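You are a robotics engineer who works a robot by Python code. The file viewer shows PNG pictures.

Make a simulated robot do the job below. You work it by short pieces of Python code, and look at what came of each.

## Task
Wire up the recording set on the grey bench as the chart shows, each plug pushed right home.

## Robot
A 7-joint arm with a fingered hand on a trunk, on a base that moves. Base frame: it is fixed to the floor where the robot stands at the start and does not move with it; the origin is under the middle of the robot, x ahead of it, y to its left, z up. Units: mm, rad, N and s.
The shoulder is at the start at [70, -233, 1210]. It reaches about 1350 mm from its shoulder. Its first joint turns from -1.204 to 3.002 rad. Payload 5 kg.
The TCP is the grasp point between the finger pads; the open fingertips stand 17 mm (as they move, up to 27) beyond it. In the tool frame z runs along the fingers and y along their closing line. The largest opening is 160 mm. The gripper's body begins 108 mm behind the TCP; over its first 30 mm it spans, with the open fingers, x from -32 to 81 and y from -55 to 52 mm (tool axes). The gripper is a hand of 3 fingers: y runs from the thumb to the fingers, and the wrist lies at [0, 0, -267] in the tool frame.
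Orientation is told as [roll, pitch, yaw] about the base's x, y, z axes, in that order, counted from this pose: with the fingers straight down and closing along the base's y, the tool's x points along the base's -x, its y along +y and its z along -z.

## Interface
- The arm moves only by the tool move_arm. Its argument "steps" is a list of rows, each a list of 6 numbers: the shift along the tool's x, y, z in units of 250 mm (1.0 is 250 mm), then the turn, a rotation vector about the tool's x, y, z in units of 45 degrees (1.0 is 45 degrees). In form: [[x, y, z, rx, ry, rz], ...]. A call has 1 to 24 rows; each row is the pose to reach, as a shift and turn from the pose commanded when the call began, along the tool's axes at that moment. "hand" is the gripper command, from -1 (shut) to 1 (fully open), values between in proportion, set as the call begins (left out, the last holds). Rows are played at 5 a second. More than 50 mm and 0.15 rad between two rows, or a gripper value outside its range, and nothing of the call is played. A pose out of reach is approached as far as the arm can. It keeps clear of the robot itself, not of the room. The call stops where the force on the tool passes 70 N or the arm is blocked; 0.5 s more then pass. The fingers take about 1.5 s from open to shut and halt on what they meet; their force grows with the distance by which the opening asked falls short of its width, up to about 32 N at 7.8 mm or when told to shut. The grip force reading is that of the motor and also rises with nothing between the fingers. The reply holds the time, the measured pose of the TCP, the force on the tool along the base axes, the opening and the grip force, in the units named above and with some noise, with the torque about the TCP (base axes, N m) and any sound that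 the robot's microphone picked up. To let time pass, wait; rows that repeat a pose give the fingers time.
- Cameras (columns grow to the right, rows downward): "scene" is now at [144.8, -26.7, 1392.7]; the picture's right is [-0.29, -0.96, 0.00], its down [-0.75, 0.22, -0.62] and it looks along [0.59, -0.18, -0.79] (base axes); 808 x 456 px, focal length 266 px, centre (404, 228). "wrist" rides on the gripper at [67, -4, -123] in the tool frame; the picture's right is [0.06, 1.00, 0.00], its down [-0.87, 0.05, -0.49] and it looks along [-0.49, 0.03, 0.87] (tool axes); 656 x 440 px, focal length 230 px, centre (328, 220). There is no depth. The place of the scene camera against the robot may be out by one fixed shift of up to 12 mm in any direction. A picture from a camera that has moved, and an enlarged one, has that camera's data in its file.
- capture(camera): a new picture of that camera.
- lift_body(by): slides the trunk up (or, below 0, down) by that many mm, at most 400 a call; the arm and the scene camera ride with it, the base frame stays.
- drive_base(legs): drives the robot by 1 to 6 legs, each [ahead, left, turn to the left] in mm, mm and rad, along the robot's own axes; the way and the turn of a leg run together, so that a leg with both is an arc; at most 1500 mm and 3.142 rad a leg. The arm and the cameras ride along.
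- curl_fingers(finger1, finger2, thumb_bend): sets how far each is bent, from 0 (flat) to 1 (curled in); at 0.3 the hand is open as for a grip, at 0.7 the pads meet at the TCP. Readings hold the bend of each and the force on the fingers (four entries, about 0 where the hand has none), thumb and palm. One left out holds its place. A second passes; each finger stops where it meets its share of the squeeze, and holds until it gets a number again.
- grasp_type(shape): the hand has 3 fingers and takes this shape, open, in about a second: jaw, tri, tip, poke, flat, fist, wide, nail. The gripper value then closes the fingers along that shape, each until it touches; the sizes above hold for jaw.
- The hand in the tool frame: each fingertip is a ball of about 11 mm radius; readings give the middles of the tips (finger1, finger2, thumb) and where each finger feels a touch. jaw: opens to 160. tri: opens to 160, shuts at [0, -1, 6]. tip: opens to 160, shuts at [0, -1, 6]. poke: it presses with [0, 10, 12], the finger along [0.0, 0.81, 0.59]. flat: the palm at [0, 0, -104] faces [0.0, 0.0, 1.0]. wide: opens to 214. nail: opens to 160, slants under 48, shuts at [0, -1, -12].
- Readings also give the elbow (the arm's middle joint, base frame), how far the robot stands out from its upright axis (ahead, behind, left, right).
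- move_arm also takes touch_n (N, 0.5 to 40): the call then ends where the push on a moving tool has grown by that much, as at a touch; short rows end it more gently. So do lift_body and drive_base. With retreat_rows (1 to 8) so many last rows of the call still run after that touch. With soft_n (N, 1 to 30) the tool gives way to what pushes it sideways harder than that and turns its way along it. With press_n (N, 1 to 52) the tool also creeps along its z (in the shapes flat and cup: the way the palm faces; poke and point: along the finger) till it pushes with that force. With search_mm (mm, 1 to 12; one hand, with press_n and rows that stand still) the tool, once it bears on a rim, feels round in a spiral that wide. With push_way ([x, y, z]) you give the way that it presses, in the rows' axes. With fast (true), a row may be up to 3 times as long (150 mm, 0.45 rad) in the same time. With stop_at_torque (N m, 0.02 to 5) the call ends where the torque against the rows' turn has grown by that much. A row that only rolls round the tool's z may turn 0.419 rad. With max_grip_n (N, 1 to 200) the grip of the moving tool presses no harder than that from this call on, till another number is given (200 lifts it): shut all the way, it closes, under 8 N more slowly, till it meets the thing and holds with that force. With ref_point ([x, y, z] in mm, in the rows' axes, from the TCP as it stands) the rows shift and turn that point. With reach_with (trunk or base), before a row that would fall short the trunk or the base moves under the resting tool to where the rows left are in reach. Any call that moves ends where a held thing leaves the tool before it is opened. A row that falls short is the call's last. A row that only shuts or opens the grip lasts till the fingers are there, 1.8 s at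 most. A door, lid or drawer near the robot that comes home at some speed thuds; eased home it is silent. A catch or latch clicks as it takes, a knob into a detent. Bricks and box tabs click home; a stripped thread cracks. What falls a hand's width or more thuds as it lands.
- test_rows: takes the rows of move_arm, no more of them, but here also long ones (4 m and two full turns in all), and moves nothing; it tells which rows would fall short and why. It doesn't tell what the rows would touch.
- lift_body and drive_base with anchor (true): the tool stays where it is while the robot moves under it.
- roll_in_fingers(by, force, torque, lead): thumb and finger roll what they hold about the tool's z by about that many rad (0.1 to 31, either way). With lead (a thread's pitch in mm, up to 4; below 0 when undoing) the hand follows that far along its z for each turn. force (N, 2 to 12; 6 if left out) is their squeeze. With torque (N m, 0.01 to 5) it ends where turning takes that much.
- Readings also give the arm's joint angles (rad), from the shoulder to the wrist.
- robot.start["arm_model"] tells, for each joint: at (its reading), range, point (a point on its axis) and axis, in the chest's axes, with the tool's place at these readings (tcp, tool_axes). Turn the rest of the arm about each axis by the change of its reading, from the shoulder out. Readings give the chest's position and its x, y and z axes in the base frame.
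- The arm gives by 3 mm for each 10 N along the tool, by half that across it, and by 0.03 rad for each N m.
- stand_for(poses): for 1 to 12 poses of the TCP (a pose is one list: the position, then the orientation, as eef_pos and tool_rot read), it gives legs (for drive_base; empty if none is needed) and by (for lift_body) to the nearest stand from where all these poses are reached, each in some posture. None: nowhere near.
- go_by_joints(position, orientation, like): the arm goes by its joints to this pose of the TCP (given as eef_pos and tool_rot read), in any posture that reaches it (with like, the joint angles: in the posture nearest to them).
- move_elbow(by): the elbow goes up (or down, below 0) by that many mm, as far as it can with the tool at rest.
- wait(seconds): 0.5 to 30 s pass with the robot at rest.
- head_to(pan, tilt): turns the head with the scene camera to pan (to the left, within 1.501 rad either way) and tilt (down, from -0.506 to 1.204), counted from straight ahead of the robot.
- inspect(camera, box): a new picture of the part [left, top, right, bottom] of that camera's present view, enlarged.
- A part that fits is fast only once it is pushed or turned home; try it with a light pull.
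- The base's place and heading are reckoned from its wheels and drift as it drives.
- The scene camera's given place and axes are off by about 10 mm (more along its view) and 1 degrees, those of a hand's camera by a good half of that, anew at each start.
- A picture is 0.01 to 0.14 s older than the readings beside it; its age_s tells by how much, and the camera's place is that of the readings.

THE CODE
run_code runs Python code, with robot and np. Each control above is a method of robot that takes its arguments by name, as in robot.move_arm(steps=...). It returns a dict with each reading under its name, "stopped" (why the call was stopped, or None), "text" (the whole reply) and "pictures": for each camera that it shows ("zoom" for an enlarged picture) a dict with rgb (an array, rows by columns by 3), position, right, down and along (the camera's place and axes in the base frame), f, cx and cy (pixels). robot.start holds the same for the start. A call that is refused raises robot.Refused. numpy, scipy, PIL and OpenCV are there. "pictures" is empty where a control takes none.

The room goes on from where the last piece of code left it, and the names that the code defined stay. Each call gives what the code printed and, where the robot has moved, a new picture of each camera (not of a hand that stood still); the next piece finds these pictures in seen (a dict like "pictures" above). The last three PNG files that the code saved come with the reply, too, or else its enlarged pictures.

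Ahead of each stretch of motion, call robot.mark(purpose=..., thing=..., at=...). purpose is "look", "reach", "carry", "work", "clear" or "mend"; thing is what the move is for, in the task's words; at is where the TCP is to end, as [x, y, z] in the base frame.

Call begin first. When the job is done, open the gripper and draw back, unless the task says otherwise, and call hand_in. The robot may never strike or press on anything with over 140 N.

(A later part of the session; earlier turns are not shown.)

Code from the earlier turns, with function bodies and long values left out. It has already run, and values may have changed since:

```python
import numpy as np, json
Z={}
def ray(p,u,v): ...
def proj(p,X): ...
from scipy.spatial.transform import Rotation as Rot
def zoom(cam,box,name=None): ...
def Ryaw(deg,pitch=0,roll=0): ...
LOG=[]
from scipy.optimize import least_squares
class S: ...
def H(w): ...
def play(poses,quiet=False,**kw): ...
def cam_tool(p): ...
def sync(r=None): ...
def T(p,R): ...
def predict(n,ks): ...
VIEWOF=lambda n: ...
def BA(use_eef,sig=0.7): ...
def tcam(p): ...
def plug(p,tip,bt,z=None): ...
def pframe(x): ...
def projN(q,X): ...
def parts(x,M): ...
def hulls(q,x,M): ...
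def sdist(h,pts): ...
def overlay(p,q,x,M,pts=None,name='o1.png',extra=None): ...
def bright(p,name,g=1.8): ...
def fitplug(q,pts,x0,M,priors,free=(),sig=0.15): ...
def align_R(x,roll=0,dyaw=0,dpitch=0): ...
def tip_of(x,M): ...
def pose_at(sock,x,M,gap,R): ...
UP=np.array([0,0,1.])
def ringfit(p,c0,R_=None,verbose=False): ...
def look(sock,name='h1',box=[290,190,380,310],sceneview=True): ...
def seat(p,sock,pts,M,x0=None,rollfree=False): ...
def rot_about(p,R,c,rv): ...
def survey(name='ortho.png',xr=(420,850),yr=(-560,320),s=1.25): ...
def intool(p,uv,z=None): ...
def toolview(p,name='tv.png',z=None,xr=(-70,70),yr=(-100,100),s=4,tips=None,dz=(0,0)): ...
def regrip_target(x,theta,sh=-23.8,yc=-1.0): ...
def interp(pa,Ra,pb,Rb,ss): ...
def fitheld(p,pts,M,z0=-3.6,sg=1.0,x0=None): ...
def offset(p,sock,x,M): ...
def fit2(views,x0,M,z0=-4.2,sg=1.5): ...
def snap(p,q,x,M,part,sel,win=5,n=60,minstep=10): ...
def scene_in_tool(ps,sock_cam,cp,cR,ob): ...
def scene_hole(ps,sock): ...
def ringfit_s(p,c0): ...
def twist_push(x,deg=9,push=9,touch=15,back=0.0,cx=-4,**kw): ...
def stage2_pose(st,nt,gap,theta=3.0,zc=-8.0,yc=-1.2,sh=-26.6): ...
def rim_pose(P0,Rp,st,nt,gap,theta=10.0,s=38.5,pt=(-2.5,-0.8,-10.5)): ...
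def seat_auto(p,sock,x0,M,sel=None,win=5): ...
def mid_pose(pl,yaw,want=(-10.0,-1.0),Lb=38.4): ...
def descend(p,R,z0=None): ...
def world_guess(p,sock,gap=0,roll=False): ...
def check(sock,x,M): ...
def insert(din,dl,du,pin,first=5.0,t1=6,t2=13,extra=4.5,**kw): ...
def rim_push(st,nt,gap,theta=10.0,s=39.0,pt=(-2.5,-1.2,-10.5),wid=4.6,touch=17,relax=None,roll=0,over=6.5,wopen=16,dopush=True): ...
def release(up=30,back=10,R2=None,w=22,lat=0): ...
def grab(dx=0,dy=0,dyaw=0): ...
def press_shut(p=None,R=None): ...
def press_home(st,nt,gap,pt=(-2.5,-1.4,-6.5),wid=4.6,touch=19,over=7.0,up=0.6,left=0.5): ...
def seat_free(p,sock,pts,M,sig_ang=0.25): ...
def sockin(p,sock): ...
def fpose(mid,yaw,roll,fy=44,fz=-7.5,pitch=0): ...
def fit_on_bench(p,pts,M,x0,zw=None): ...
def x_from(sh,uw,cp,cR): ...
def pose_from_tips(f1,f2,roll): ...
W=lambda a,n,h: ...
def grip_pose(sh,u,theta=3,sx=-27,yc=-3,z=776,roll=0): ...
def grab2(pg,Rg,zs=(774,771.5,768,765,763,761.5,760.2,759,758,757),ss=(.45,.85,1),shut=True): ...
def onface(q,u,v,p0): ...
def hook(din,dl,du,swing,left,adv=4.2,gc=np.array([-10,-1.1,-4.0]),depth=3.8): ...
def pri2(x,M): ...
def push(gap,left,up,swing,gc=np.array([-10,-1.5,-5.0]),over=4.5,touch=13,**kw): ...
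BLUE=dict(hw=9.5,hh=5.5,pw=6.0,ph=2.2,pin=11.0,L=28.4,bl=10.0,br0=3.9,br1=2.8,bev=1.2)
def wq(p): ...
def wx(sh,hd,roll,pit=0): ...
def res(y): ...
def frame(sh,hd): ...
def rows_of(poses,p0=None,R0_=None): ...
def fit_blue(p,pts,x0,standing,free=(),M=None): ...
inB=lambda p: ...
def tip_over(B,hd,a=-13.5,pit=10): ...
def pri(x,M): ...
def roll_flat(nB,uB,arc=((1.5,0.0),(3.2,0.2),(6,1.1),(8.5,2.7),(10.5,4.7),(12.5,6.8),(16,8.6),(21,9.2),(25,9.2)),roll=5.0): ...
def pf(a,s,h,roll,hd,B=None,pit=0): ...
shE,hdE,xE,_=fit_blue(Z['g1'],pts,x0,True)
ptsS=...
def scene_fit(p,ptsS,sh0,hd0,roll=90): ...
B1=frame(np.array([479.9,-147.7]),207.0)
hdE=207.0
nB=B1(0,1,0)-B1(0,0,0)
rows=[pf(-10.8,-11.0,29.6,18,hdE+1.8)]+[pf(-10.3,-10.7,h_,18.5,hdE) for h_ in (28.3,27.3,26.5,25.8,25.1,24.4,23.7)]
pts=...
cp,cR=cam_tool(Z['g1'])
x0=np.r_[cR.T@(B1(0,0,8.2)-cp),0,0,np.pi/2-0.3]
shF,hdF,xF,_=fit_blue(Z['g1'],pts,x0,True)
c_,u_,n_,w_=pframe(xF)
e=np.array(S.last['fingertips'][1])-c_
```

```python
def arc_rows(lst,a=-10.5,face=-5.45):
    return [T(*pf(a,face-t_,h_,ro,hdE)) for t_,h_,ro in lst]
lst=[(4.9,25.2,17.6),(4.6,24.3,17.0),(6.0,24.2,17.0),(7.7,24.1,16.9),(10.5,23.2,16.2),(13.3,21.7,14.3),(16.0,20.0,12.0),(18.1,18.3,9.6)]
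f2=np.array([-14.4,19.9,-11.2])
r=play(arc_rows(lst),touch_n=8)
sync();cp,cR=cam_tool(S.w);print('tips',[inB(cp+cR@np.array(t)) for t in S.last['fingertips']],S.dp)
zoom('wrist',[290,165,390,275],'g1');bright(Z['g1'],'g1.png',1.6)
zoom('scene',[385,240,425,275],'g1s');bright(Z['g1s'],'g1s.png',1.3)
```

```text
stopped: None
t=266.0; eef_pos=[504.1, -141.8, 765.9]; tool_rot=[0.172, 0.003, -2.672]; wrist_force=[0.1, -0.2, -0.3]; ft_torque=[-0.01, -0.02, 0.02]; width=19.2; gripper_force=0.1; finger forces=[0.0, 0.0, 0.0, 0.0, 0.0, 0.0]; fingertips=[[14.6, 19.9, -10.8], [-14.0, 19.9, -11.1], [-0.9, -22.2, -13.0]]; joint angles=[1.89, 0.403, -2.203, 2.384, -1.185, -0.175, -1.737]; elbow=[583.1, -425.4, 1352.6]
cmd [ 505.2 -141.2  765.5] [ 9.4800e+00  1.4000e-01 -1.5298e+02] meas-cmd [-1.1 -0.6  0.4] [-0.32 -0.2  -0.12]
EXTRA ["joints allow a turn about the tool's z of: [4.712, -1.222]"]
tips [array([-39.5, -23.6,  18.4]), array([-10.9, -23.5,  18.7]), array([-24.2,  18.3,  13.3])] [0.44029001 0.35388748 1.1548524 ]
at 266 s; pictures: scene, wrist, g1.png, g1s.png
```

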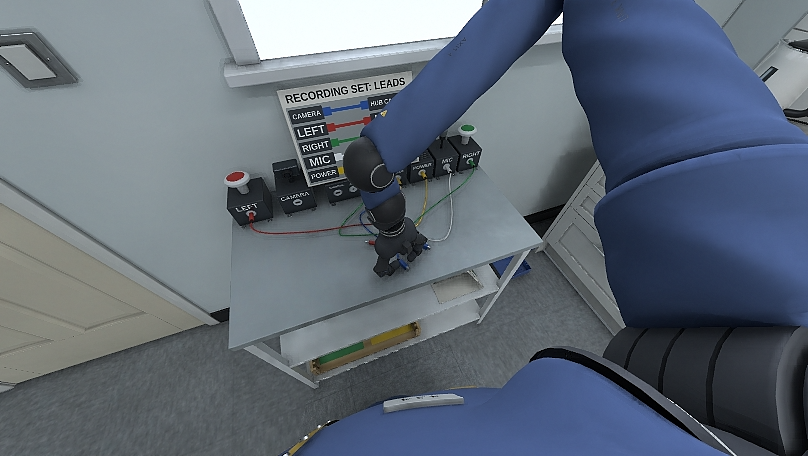

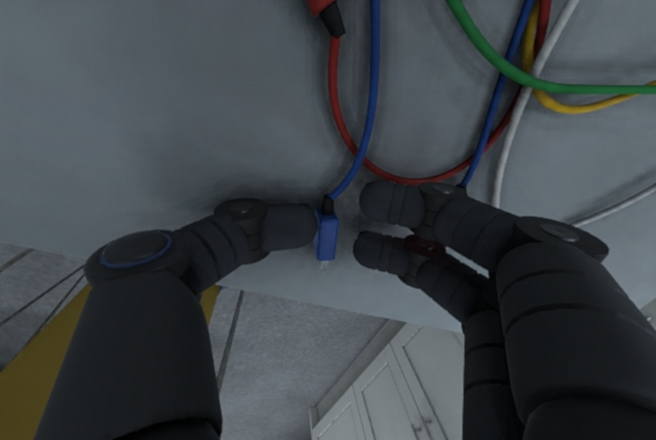

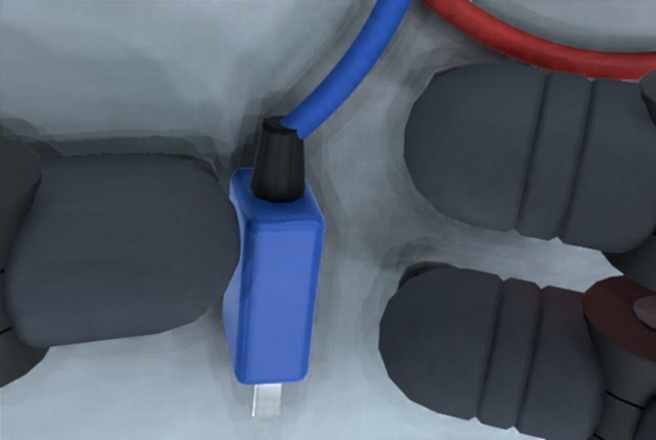

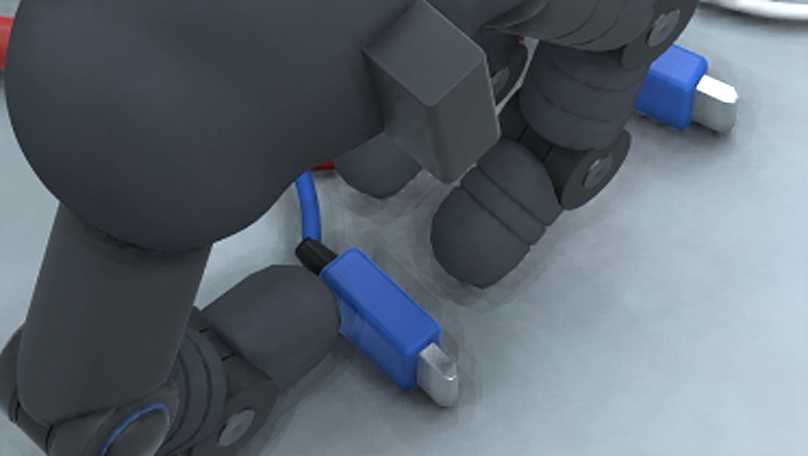

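```python
robot.mark(purpose='mend',thing='blue lead plug, rolled flat to match the slot',at=[float(v) for v in S.p+UP*38])
Pa,Ra=S.p.copy(),S.R.copy();Rn=T(Pa,Ryaw(hdE,0,11))[1]
r=play([(Pa+UP*8+nB*2,Ra),(Pa+UP*24+nB*4,Ra),(Pa+UP*37+nB*7,Rn),(Pa+UP*41+nB*8,Rn)],quiet=True)
r=robot.grasp_type(shape='jaw');S.last=r;print(r['fingertips'])
f2=np.array([-15,16.5,5.8])
pg,Rg=T(*pf(-10.3,-7.5,35,16,hdE))
ip=interp(S.p,S.R,pg,Rg,(.03,.08,.15,.25,.4,.6,.85,1))
r=play(ip,hand=H(14))
sync();cp,cR=cam_tool(S.w);print('tips',[inB(cp+cR@np.array(t)) for t in S.last['fingertips']],S.dp)
zoom('wrist',[285,145,385,255],'g1');bright(Z['g1'],'g1.png',1.6)
zoom('scene',[385,240,425,275],'g1s');bright(Z['g1s'],'g1s.png',1.3)
```

```text
[[15.7, 84.6, 8.2], [-15.3, 84.2, 8.2], [0.0, -86.8, 6.4]]
stopped: None
t=270.3; eef_pos=[497.7, -126.0, 795.9]; tool_rot=[0.274, 0.004, -2.67]; wrist_force=[-0.4, 0.1, 0.4]; ft_torque=[0.0, -0.04, 0.0]; width=34.4; gripper_force=0.0; finger forces=[0.0, 0.0, 0.0, 0.1, 0.1, 0.0]; fingertips=[[15.3, 22.6, 7.1], [-15.0, 22.2, 6.9], [0.4, -35.8, 4.6]]; joint angles=[1.939, 0.279, -2.175, 2.412, -1.258, -0.12, -1.588]; elbow=[590.6, -357.3, 1385.5]
cmd [ 498.4 -127.   797.2] [ 1.5620e+01  1.2000e-01 -1.5275e+02] meas-cmd [-0.7  1.  -1.3] [-0.02 -0.14 -0.23]
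EXTRA ["joints allow a turn about the tool's z of: [4.538, -1.396]"]
tips [array([-40.1, -13.4,  36.1]), array([ -9.8, -13. ,  36.1]), array([-25.2,  43.4,  22.5])] [1.02016442 0.30726955 0.471003  ]
at 271 s; pictures: scene, wrist, g1.png, g1s.png
```

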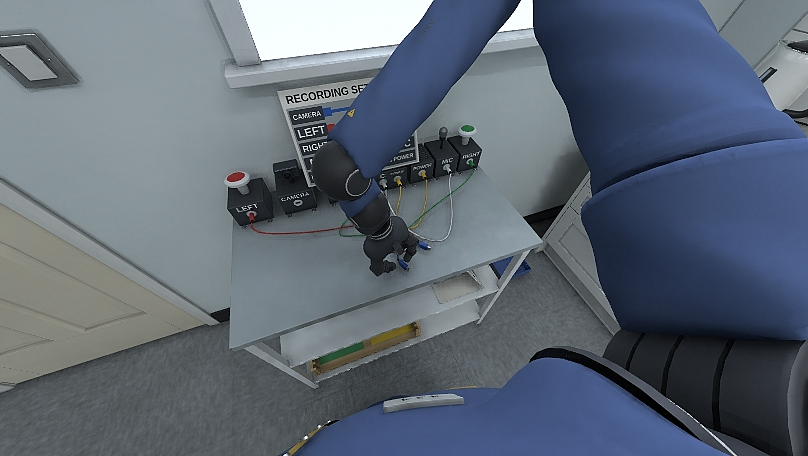

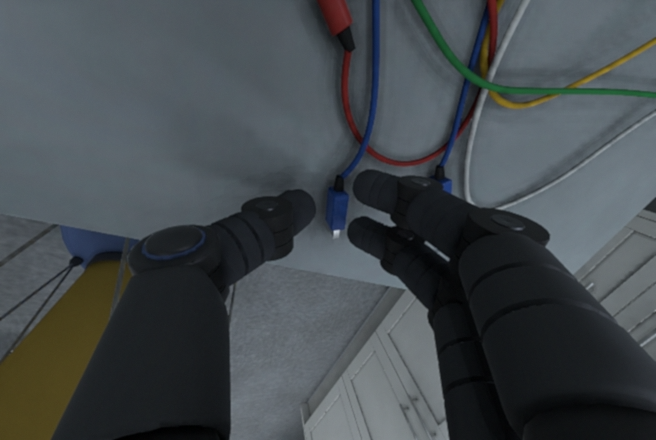

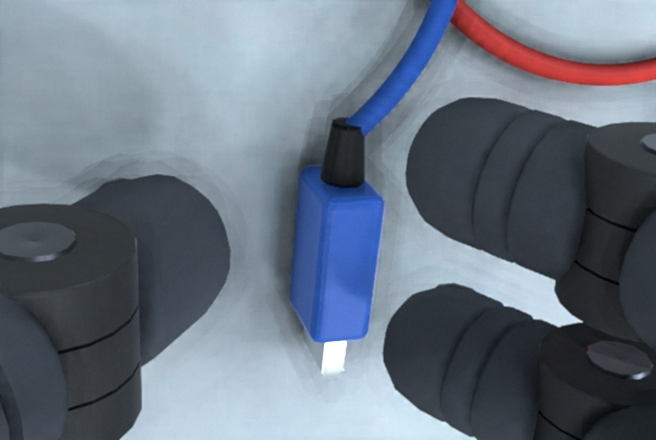

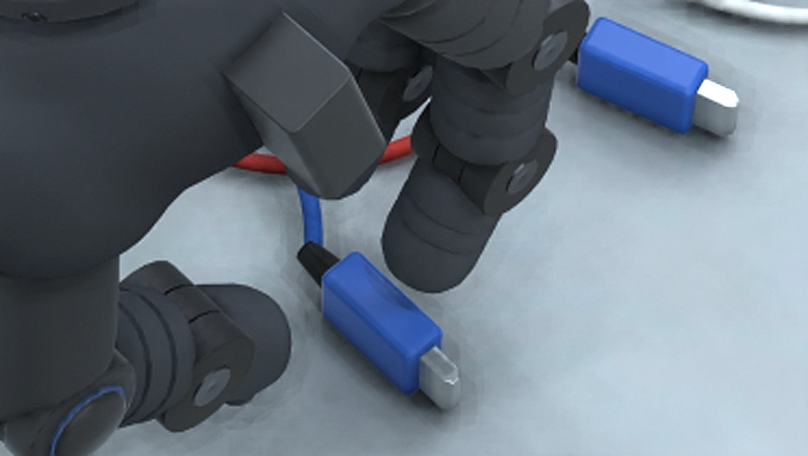

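```python
r=robot.wait(seconds=0.5);S.last=r;print(r['fingertips'],r['width'],r['bend'])
sync();cp,cR=cam_tool(S.w);print('tips',[inB(cp+cR@np.array(t)) for t in S.last['fingertips']],S.dp)
zoom('wrist',[250,140,450,280],'g1');bright(Z['g1'],'g1.png',1.8)
zoom('scene',[385,240,425,275],'g1s');bright(Z['g1s'],'g1s.png',1.3)
```

```text
[[15.4, 9.3, 3.0], [-15.8, 8.2, 2.3], [0.5, -9.8, 0.0]] 12.1 [0.71, 0.71, 0.68]
tips [array([-40.4,   0.6,  36.5]), array([-9.2,  1.8, 36.8]), array([-25.5,  19.7,  34.1])] [0.90407028 0.19770739 0.38193956]
at 271 s; pictures: scene, wrist, g1.png, g1s.png
```

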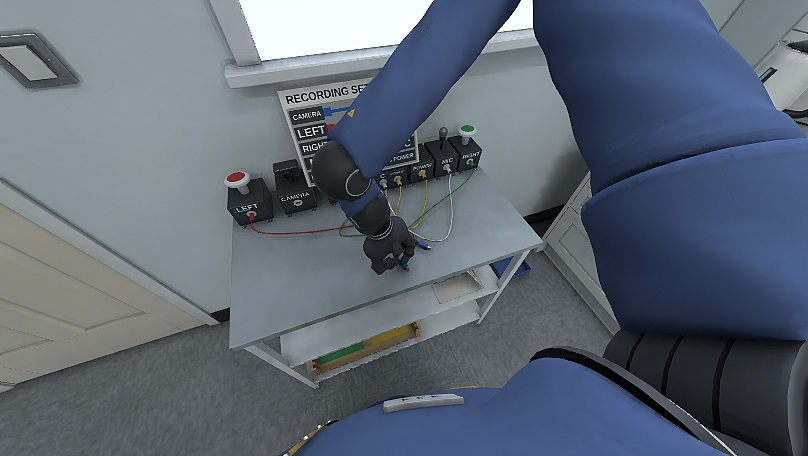

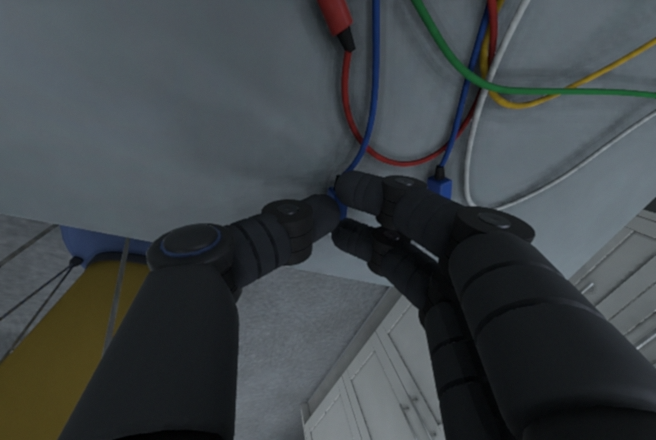

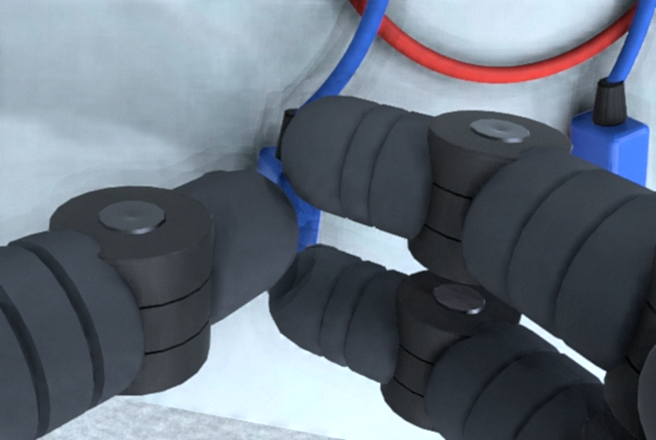

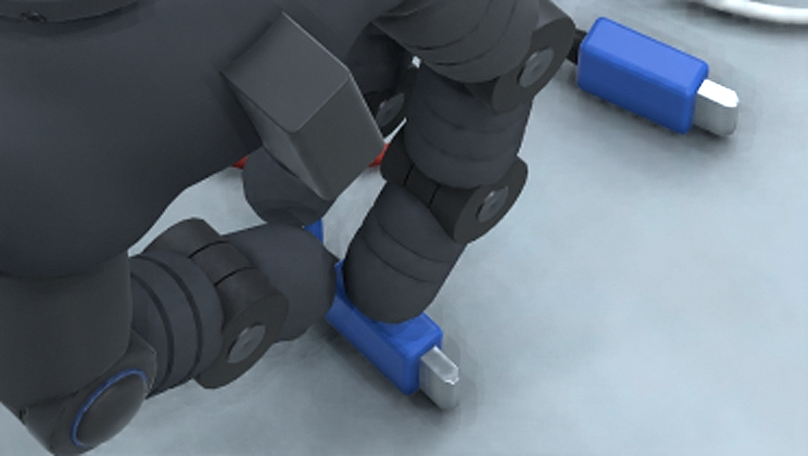

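```python
q=tcam(Z['g1'])
def f(v): return np.r_[proj(q,np.array([15+v[2],v[0],v[1]]))-(500,130),proj(q,np.array([-15+v[2],v[0],v[1]]))-(460,297),(v[2]-11.5)*5.0]
v=least_squares(f,[30,-25,11]).x;print('finger joint',v.round(1),np.hypot(v[0]-8.8,v[1]-2.7).round(1),np.degrees(np.arctan2(2.7-v[1],v[0]-8.8)).round())
o,d=ray(q,132,215);P=o+d*(13-o[0])/d[0];print('thumb joint',P.round(1),np.degrees(np.arctan2(0-P[2],-9.8-P[1])).round())
for r in LOG[:14]: print(r['t'],r.get('shape'),r['width'],r['fingertips'],r['bend'],r['gripper_force'])
print(robot.start['text'][:1500])
```

```text
finger joint [ 30.1 -12.6  11.6] 26.2 36.0
thumb joint [ 13.  -24.8 -19.8] 53.0
0.9 nail 159.8 [[15.9, 90.4, 6.0], [-14.7, 90.8, 7.0], [0.2, -92.4, 5.4]] [0.3, 0.3, 0.3] 0.0
4.6 nail 25.1 [[15.1, 22.7, -12.0], [-15.5, 23.3, -12.5], [-0.6, -23.7, -14.4]] [0.69, 0.69, 0.55] 0.1
5.5 jaw 152.3 [[15.1, 88.1, 7.6], [-14.8, 87.7, 6.7], [0.3, -90.5, 4.9]] [0.31, 0.31, 0.32] 0.1
8.3 jaw 24.4 [[14.9, 17.8, 4.9], [-14.8, 17.2, 5.1], [0.2, -20.3, 2.9]] [0.67, 0.67, 0.64] 0.1
9.9 jaw 32.6 [[14.8, 27.0, 5.8], [-14.9, 27.2, 5.9], [0.1, -28.2, 5.3]] [0.62, 0.62, 0.62] 0.1
12.2 jaw 28.6 [[15.4, 23.2, 6.1], [-15.3, 24.0, 5.7], [-0.4, -26.2, 5.6]] [0.63, 0.63, 0.63] 0.2
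13.5 jaw 3.5 [[14.6, 11.3, 7.1], [-15.7, 11.9, 6.9], [0.2, -17.7, 4.8]] [0.69, 0.69, 0.68] 0.1
14.4 jaw 4.7 [[14.7, 7.5, 6.0], [-14.5, 11.7, 5.5], [-0.7, -16.9, 4.8]] [0.71, 0.69, 0.67] 4.7
15.7 jaw 0.1 [[14.4, 4.5, 5.9], [-15.4, 7.4, 6.0], [-0.8, -11.3, 4.6]] [0.72, 0.71, 0.7] 3.3
17.5 jaw 28.8 [[15.0, 24.6, 7.0], [-15.7, 25.2, 7.1], [0.0, -26.4, 5.4]] [0.62, 0.63, 0.63] 0.0
18.4 nail 160.1 [[15.1, 89.2, 7.0], [-14.9, 89.0, 6.9], [-0.1, -90.8, 6.1]] [0.31, 0.31, 0.31] 0.0
20.3 nail 57.7 [[14.9, 35.7, -9.0], [-15.0, 36.0, -8.7], [0.5, -43.0, -1.8]] [0.6, 0.6, 0.45] 7.3
20.9 nail 51.7 [[14.8, 32.5, -10.2], [-15.6, 33.1, -10.4], [0.1, -34.3, -7.6]] [0.63, 0.62, 0.5] 0.1
23.4 nail 50.4 [[15.2, 36.5, -8.7], [-15.1, 36.8, -9.1], [0.0, -36.9, -11.1]] [0.61, 0.61, 0.47] 0.0
t: 0.0
eef_pos: [608.3, 334.5, 1062.3]
tool_rot: [0.0, 0.0, 0.0]
wrist_force: [0.3, 0.6, -1.1]
ft_torque: [0.02, -0.01, -0.04]
width: 159.8
gripper_force: 0.1
shape: jaw
bend: [0.3, 0.3, 0.3]
finger forces: [0.0, 0.1, 0.0, 0.1, 0.0, 0.0]
fingertips: [[15.9, 90.4, 6.0], [-14.7, 90.8, 7.0], [0.2, -92.4, 5.4]]
joint angles: [2.014, -0.18, -1.625, 1.51, -1.461, 0.44, 1.702]
elbow: [563.3, -92.5, 1442.1]
trunk travel left (down, up): [-600.0, 340.0]
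robot x, y, heading: [-0.4, 1.5, -0.003]
stands out: [663.0, 280.0, 436.0, 314.0]
chest position: [5.0, -0.5, 1209.4]
chest axes: [[1.0, 0.0, -0.0045], [0.0, 1.0, 0.0002], [0.0045, -0.0002, 1.0]]
head pan, tilt: [-0.29, 0.899]
at 271 s; pictures: none, as the robot has not moved
```

```python
for r in LOG[5:8]: print(r['text'],'\n')
r=robot.wait(seconds=0.5);S.last=r;print(r['fingertips'],r['width'],r['bend'])
sync();cp,cR=cam_tool(S.w);print('tips',[inB(cp+cR@np.array(t)) for t in S.last['fingertips']],S.dp)
zoom('wrist',[250,140,450,280],'g1');bright(Z['g1'],'g1.png',1.8)
zoom('scene',[385,240,425,275],'g1s');bright(Z['g1s'],'g1s.png',1.3)
```

```text
t: 12.2
eef_pos: [733.6, -429.2, 779.3]
tool_rot: [-0.002, 0.004, 0.104]
wrist_force: [-0.6, 0.4, 0.4]
ft_torque: [-0.03, -0.01, 0.06]
width: 28.6
gripper_force: 0.2
shape: jaw
bend: [0.63, 0.63, 0.63]
finger forces: [0.1, 0.0, 0.0, 0.0, 0.1, 0.0]
fingertips: [[15.4, 23.2, 6.1], [-15.3, 24.0, 5.7], [-0.4, -26.2, 5.6]]
joint angles: [1.902, 0.932, -2.211, 1.801, -1.171, 0.101, 0.723]
elbow: [417.1, -668.1, 1308.7]
joints allow a turn about the tool's z of: [2.269, -3.665]
trunk travel left (down, up): [-602.0, 338.0]
robot x, y, heading: [-0.4, 1.5, -0.003]
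stands out: [797.0, 280.0, 280.0, 772.0]
chest position: [5.1, -6.0, 1211.3]
chest axes: [[1.0, 0.0, -0.0042], [0.0, 1.0, 0.0051], [0.0042, -0.0051, 1.0]]
head pan, tilt: [-0.29, 0.899]
stopped in row 9: the force on the tool changed by as much as was asked; the commanded pose now lies on the row's line, as far along as the tool got 

t: 13.5
eef_pos: [733.6, -429.6, 779.7]
tool_rot: [-0.002, 0.004, 0.104]
wrist_force: [0.0, 0.0, 3.6]
mean force: [-0.51, 0.93, 2.36]
ft_torque: [0.0, 0.01, 0.01]
width: 3.5
gripper_force: 0.1
shape: jaw
bend: [0.69, 0.69, 0.68]
finger forces: [2.1, 0.9, 0.1, 0.0, 1.6, 0.1]
fingertips: [[14.6, 11.3, 7.1], [-15.7, 11.9, 6.9], [0.2, -17.7, 4.8]]
touch: [[13.2, 8.7, 19.3], [-15.9, 2.7, 11.2], [0.4, -8.6, 11.1]]
joint angles: [1.901, 0.932, -2.211, 1.799, -1.171, 0.103, 0.721]
elbow: [417.1, -668.1, 1308.7]
joints allow a turn about the tool's z of: [2.269, -3.665]
trunk travel left (down, up): [-602.0, 338.0]
robot x, y, heading: [-0.4, 1.5, -0.003]
stands out: [797.0, 280.0, 280.0, 772.0]
chest position: [4.8, -5.7, 1211.4]
chest axes: [[1.0, 0.0, -0.0039], [0.0, 1.0, 0.0048], [0.0039, -0.0048, 1.0]]
head pan, tilt: [-0.29, 0.899] 

t: 14.4
eef_pos: [733.7, -429.9, 778.8]
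tool_rot: [-0.004, 0.004, 0.104]
wrist_force: [1.0, -0.1, 2.5]
mean force: [0.17, 0.17, 2.74]
ft_torque: [-0.01, -0.01, 0.07]
width: 4.7
gripper_force: 4.7
shape: jaw
bend: [0.71, 0.69, 0.67]
finger forces: [0.2, 2.7, 0.0, 0.1, 4.5, 0.0]
fingertips: [[14.7, 7.5, 6.0], [-14.5, 11.7, 5.5], [-0.7, -16.9, 4.8]]
touch: [-, [-16.3, 3.9, 10.3], [1.4, -9.5, 9.6]]
joint angles: [1.901, 0.932, -2.211, 1.799, -1.171, 0.101, 0.719]
elbow: [417.1, -668.1, 1308.7]
trunk travel left (down, up): [-602.0, 338.0]
robot x, y, heading: [-0.4, 1.5, -0.003]
stands out: [797.0, 280.0, 280.0, 772.0]
chest position: [4.9, -5.9, 1211.3]
chest axes: [[1.0, 0.0, -0.004], [0.0, 1.0, 0.0049], [0.004, -0.0049, 1.0]]
head pan, tilt: [-0.29, 0.899] 

[[15.5, 16.9, 7.5], [-14.0, 16.9, 6.2], [-0.5, -18.0, 5.3]] 13.8 [0.67, 0.67, 0.66]
tips [array([-40.5,  -8. ,  34.2]), array([-11. ,  -7.6,  35.4]), array([-24.4,  26.2,  26.8])] [0.91562823 0.1935235  0.38008949]
at 272 s; pictures: scene, wrist, g1.png, g1s.png
```

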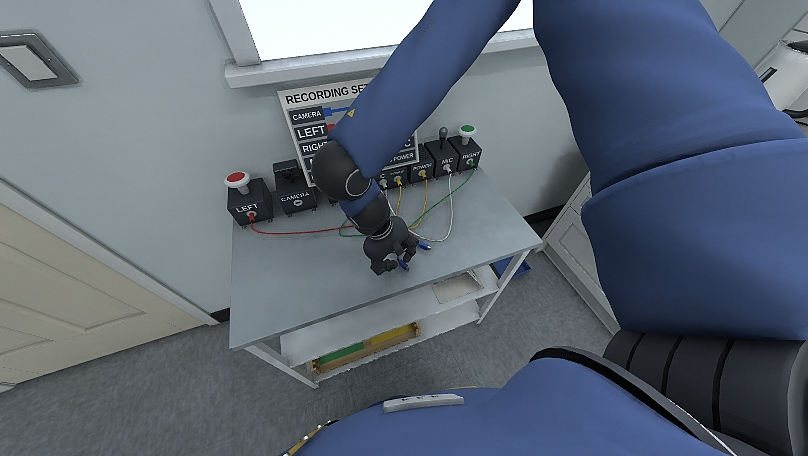

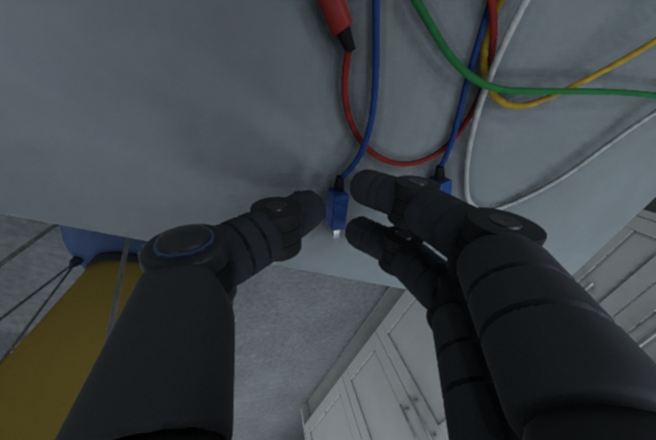

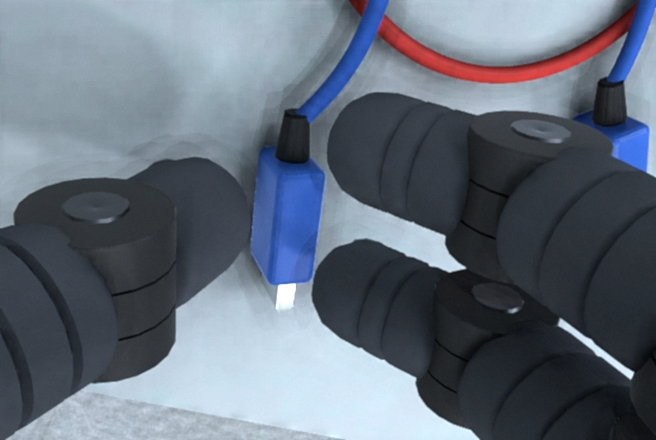

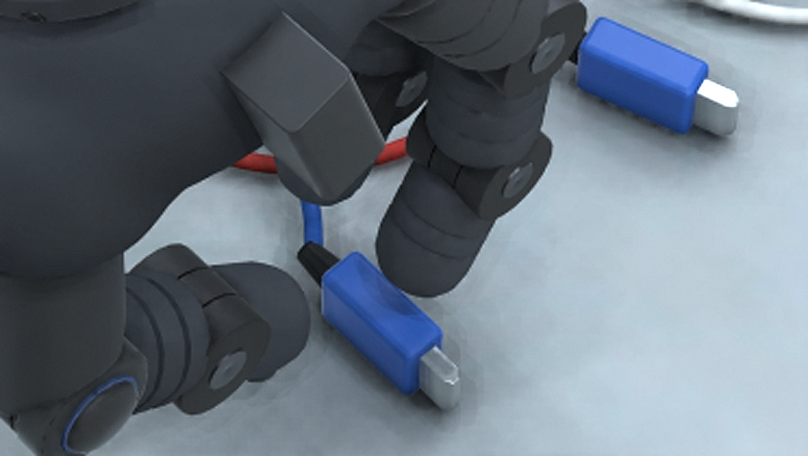

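```python
pts=dict(body=[(261,152),(255,195),(251,240),(252,252),(260,268),(270,282),(290,283),(306,281),(312,272),(318,228),(324,178),(321,169),(311,158),(268,146)],pin=[(277,290),(276,304),(284,311),(293,306),(296,290)],boot=[(284,113),(280,132),(277,150),(308,128),(309,148),(293,108)])
cp,cR=cam_tool(Z['g1']);x0=np.r_[cR.T@(B1(0,1,8.2)-cp),0,0,np.pi/2-0.28]
shF,hdF,xF,_=fit_blue(Z['g1'],pts,x0,True)
ptsS=dict(body=[(322,285),(321,315),(327,326),(365,360),(404,393),(415,391),(442,340),(438,327),(400,290),(360,252),(347,255),(334,268)],pin=[(422,392),(444,409),(456,404),(459,378),(453,365),(438,347)],boot=[(297,252),(306,241),(322,247),(310,272),(320,284)])
yS=scene_fit(Z['g1s'],ptsS,shF,hdF)
shB=np.r_[(shF[:2]+yS[:2])/2,768];hdE=(hdF+yS[2])/2;B1=frame(shB,hdE);uB=B1(1,0,0)-B1(0,0,0);nB=B1(0,1,0)-B1(0,0,0)
f2=np.array([-14.8,16.9,6.4])
robot.mark(purpose='work',thing='blue lead plug, rolled flat to match the slot',at=[float(v) for v in pf(-10,-31,12,0,hdE)[0]])
rows=[pf(-10.3,-8.2,h_,16,hdE) for h_ in (32.5,29.5,28,27,26.2,25.4,24.6,23.8)]
r=play([T(*w) for w in rows],touch_n=1.5)
sync();cp,cR=cam_tool(S.w);print('tips',[inB(cp+cR@np.array(t)) for t in S.last['fingertips']],S.dp)
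zoom('scene',[385,240,425,275],'g1s');bright(Z['g1s'],'g1s.png',1.3)
```

```text
shoulder [ 479.8 -147.6  767.6] hdg 205.9 cost 26.4 tool [-25.    1.8  30.8] [ 1.2 -0.1 74.4] {}
[ 480.1 -146.8  205.2] 14.9
stopped: stopped in row 8: the force on the tool changed by as much as was asked; the commanded pose now lies on the row's line, as far along as the tool got
t=273.8; eef_pos=[499.4, -127.5, 787.3]; tool_rot=[0.276, 0.002, -2.696]; wrist_force=[-0.5, -0.8, 1.3]; ft_torque=[-0.02, 0.05, 0.02]; width=14.8; gripper_force=0.1; finger forces=[0.1, 1.1, 0.0, 0.0, 0.1, 0.0]; fingertips=[[15.5, 16.9, 7.5], [-14.9, 18.5, 6.3], [-0.5, -18.0, 5.3]]; joint angles=[1.92, 0.278, -2.183, 2.398, -1.258, -0.129, -1.573]; elbow=[590.4, -357.0, 1375.1]
cmd [ 499.4 -127.5  787.3] [ 1.5810e+01  1.1000e-01 -1.5447e+02] meas-cmd [0. 0. 0.] [0. 0. 0.]
EXTRA ['touch: [-, [-15.1, 11.8, 14.1], -]', "joints allow a turn about the tool's z of: [4.538, -1.396]", "stopped in row 8: the force on the tool changed by as much as was asked; the commanded pose now lies on the row's line, as far along as the tool got"]
tips [array([-40.9,  -7.5,  22.6]), array([-10.5,  -8.7,  24.2]), array([-24.9,  26.7,  15.3])] [ 1.1916866  -1.01213432  2.02273273]
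at 274 s; pictures: scene, wrist, o1.png, o2.png, g1s.png
```

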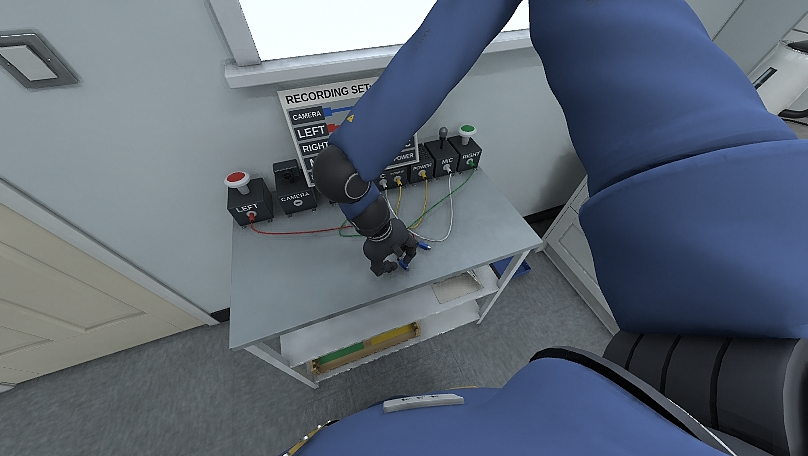

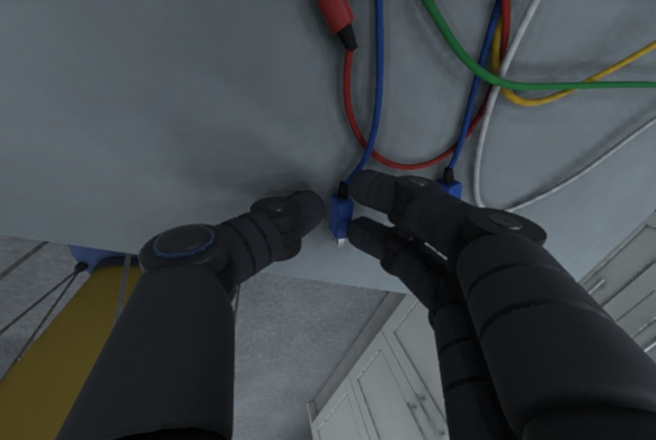

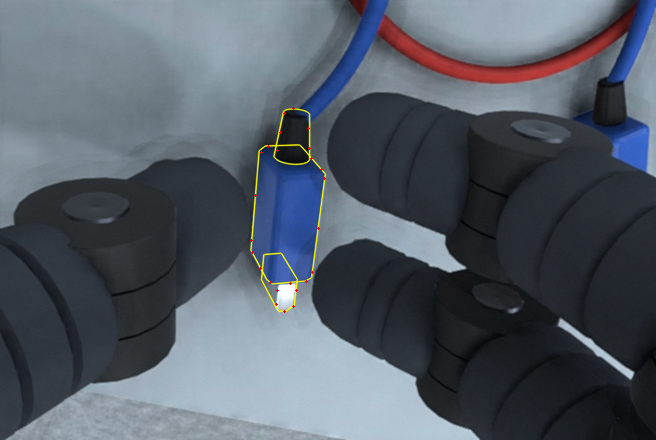

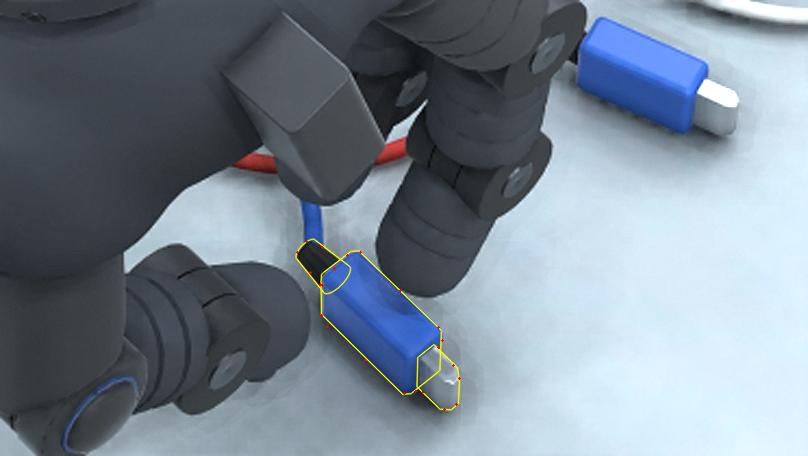

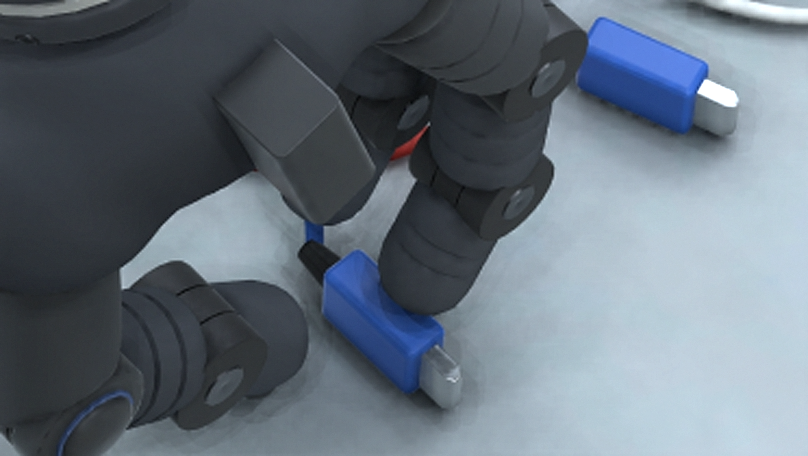

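```python
def arc_from_here(lst,**kw):
    Rp=S.R.copy();fb=np.array([-14.8,17.5,6.4]);c0=S.p+Rp@fb;rows=[]
    for dt,dh,dr in lst:
        Rk=Rot.from_rotvec(uB*np.radians(dr)).as_matrix()@Rp
        rows.append((c0-nB*dt+UP*dh-Rk@fb,Rk))
    return play(rows,**kw)
r=arc_from_here([(0.4,-0.6,0),(2.6,-1.0,0),(5.4,-1.8,-0.5),(8.0,-3.0,-1.5),(10.5,-4.5,-2.7),(12.5,-5.8,-3.8)],touch_n=8)
sync();cp,cR=cam_tool(S.w);print('tips',[inB(cp+cR@np.array(t)) for t in S.last['fingertips']],S.dp)
zoom('wrist',[290,160,380,260],'g1');bright(Z['g1'],'g1.png',1.8)
zoom('scene',[390,243,425,273],'g1s');bright(Z['g1s'],'g1s.png',1.3)
```

```text
stopped: None
t=275.5; eef_pos=[503.5, -139.2, 783.6]; tool_rot=[0.213, 0.003, -2.696]; wrist_force=[0.2, 0.2, 1.0]; ft_torque=[-0.01, -0.01, -0.01]; width=14.1; gripper_force=0.1; finger forces=[0.0, 0.7, 0.1, 0.1, 0.3, 0.1]; fingertips=[[15.5, 16.9, 7.5], [-15.8, 17.2, 6.3], [-0.1, -19.0, 4.9]]; joint angles=[1.915, 0.365, -2.189, 2.396, -1.22, -0.145, -1.662]; elbow=[582.2, -405.4, 1367.3]
cmd [ 504.8 -138.9  782.7] [ 1.2010e+01  1.1000e-01 -1.5448e+02] meas-cmd [-1.3 -0.3  0.9] [-0.15 -0.13  0.01]
EXTRA ['touch: [-, [-15.0, 9.0, 12.6], [0.1, -11.1, 13.2]]', "joints allow a turn about the tool's z of: [4.538, -1.222]"]
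tips [array([-40.1, -20.3,  18.7]), array([ -8.8, -20.4,  19.9]), array([-24.5,  15.3,  13.6])] [ 1.70194941 -0.27882109  0.3413988 ]
at 276 s; pictures: scene, wrist, g1.png, g1s.png
```

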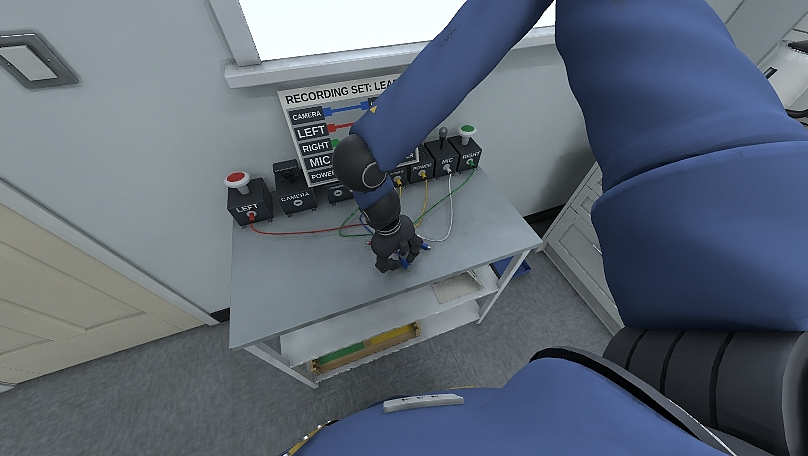

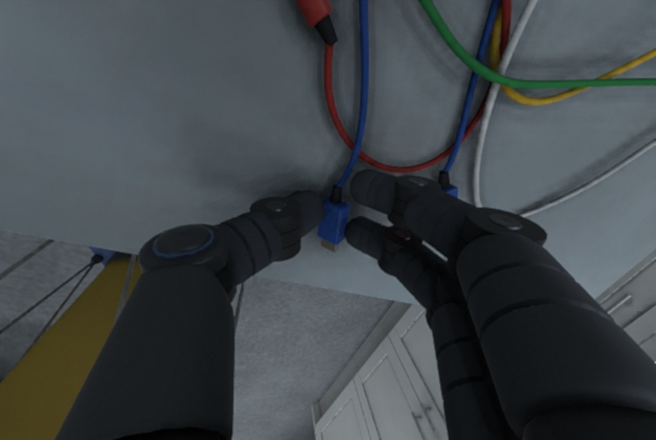

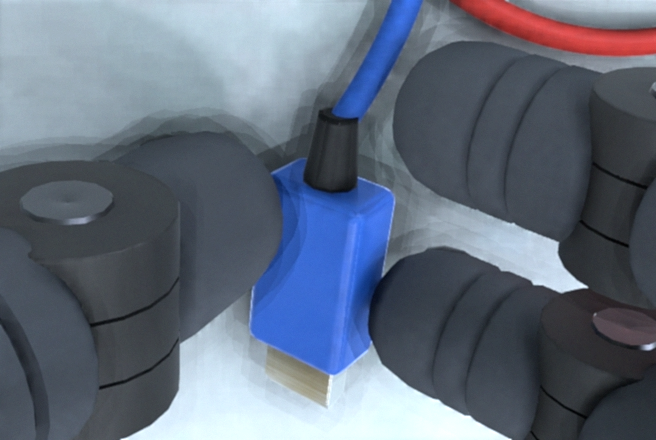

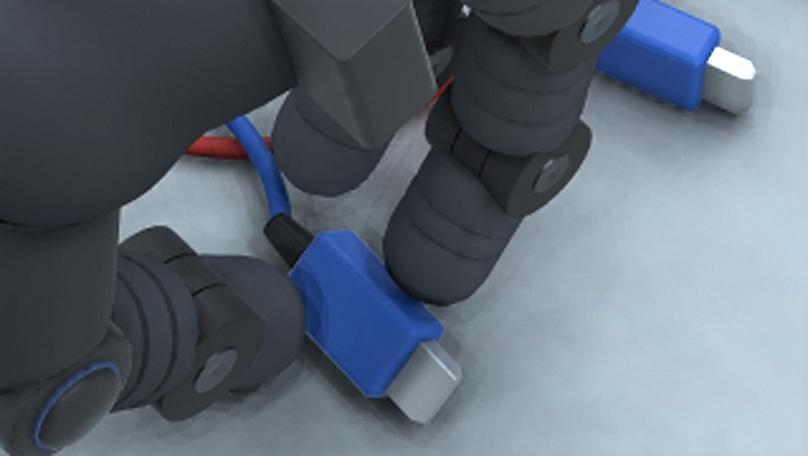

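```python
r=arc_from_here([(0.3,-0.2,0),(0.8,-0.5,0),(2.5,-1.9,-2),(4.5,-3.6,-4.3),(6.3,-5.3,-6.7),(7.9,-6.8,-8.8),(9,-7.9,-10),(9.5,-8.8,-10.3)],hand=-1,max_grip_n=4,touch_n=5)
sync();cp,cR=cam_tool(S.w);print('tips',[inB(cp+cR@np.array(t)) for t in S.last['fingertips']],S.dp)
zoom('wrist',[295,165,375,255],'h');bright(Z['h'],'h.png',1.8)
zoom('scene',[392,243,427,273],'g1s');bright(Z['g1s'],'g1s.png',1.3)
```

```text
stopped: stopped in row 6: the force on the tool changed by as much as was asked; the commanded pose now lies on the row's line, as far along as the tool got
t=277.5; eef_pos=[506.9, -142.7, 780.8]; tool_rot=[0.127, 0.002, -2.696]; wrist_force=[-0.4, -1.0, 0.4]; ft_torque=[0.03, -0.03, 0.04]; width=7.1; gripper_force=4.4; finger forces=[0.8, 1.2, 0.0, 0.0, 3.2, 0.1]; fingertips=[[14.6, 7.9, 5.9], [-15.8, 17.2, 6.3], [-0.2, -16.5, 3.9]]; joint angles=[1.908, 0.461, -2.18, 2.391, -1.169, -0.136, -1.765]; elbow=[562.9, -455.0, 1357.6]
cmd [ 506.9 -142.7  780.8] [ 7.2800e+00  1.1000e-01 -1.5447e+02] meas-cmd [0. 0. 0.] [0. 0. 0.]
EXTRA ['touch: [[8.1, 4.6, 7.7], [-16.2, 8.8, 3.3], [-0.2, -6.3, 8.0]]', "joints allow a turn about the tool's z of: [4.712, -1.222]", "stopped in row 6: the force on the tool changed by as much as was asked; the commanded pose now lies on the row's line, as far along as the tool got"]
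tips [array([-40.2, -15.8,  16.3]), array([ -9.8, -25. ,  17. ]), array([-25.4,   8.7,  15.2])] [ 0.77230978 -0.07569703 -0.32992382]
at 278 s; pictures: scene, wrist, h.png, g1s.png
```

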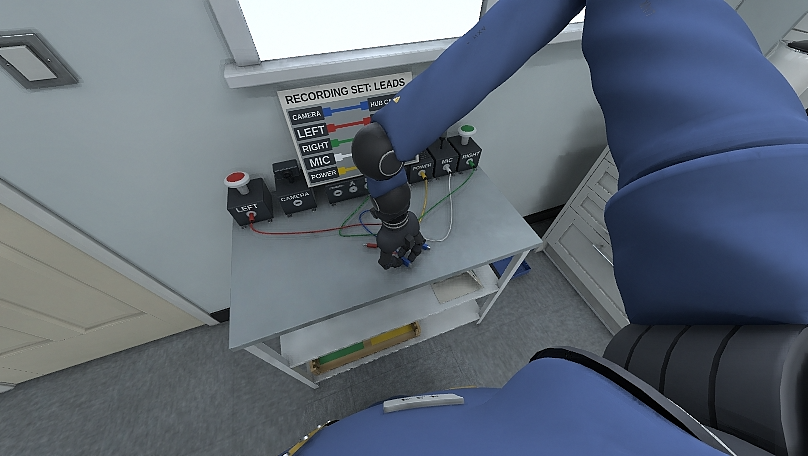

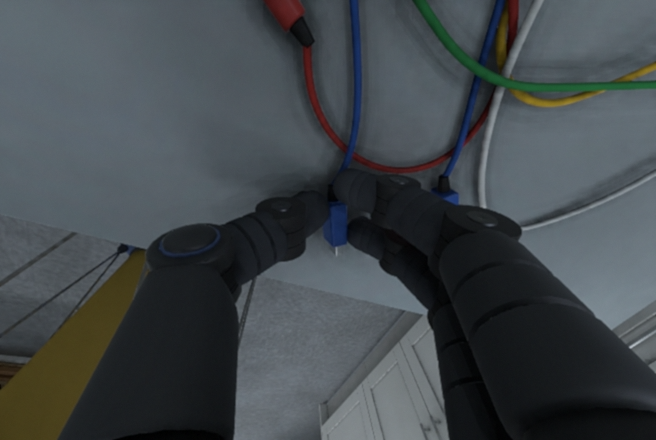

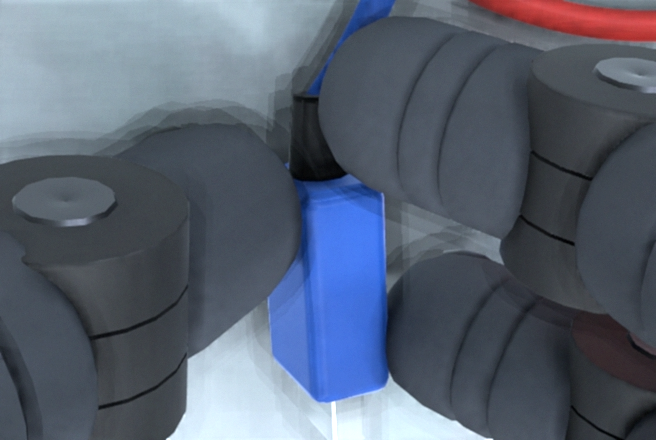

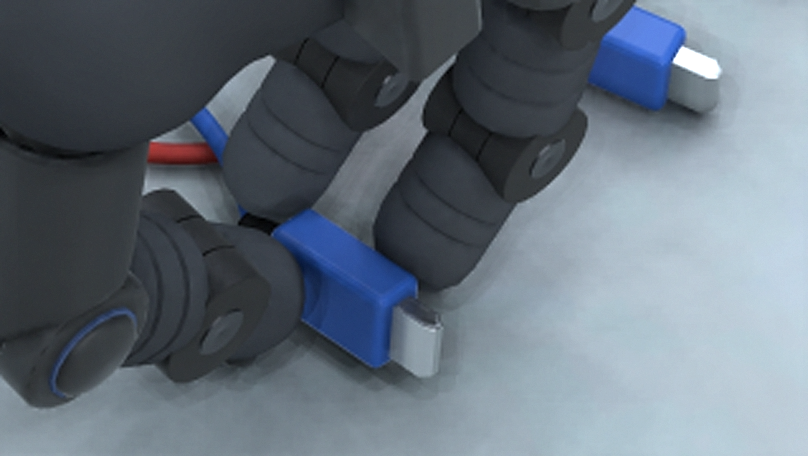

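```python
robot.mark(purpose='mend',thing='blue lead plug, rolled flat to match the slot',at=[float(v) for v in S.p+UP*19])
Pa,Ra=S.p.copy(),S.R.copy();Rn=T(Pa,Ryaw(hdE,0,-3))[1]
ip=interp(Pa,Ra,Pa+UP*19+nB*3,Rn,(0,.1,.45,.85,1))
r=play(ip,hand=H(22),max_grip_n=200)
sync();cp,cR=cam_tool(S.w);print('tips',[inB(cp+cR@np.array(t)) for t in S.last['fingertips']],S.dp)
zoom('wrist',[285,145,385,255],'g1');bright(Z['g1'],'g1.png',1.6)
zoom('scene',[390,243,425,273],'g1s');bright(Z['g1s'],'g1s.png',1.3)
```

```text
stopped: None
t=279.5; eef_pos=[504.8, -141.1, 802.0]; tool_rot=[-0.051, 0.0, -2.693]; wrist_force=[0.3, 0.2, 0.3]; ft_torque=[-0.02, -0.01, 0.01]; width=22.1; gripper_force=0.1; finger forces=[0.1, 0.0, 0.0, 0.0, 0.0, 0.0]; fingertips=[[15.0, 22.2, 5.5], [-15.4, 21.3, 5.7], [-0.2, -22.9, 5.3]]; joint angles=[1.918, 0.623, -2.142, 2.386, -1.075, -0.045, -1.923]; elbow=[522.9, -538.1, 1350.2]
cmd [ 505.6 -140.   799.8] [-3.0200e+00  3.0000e-02 -1.5444e+02] meas-cmd [-0.8 -1.1  2.2] [-0.1  -0.02  0.15]
EXTRA ["joints allow a turn about the tool's z of: [4.887, -1.047]"]
tips [array([-39.9, -26.7,  33.6]), array([ -9.5, -25.8,  33.5]), array([-24.7,  18.4,  36.1])] [ 1.11723175  0.78659801 -0.46021827]
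at 280 s; pictures: scene, wrist, g1.png, g1s.png
```

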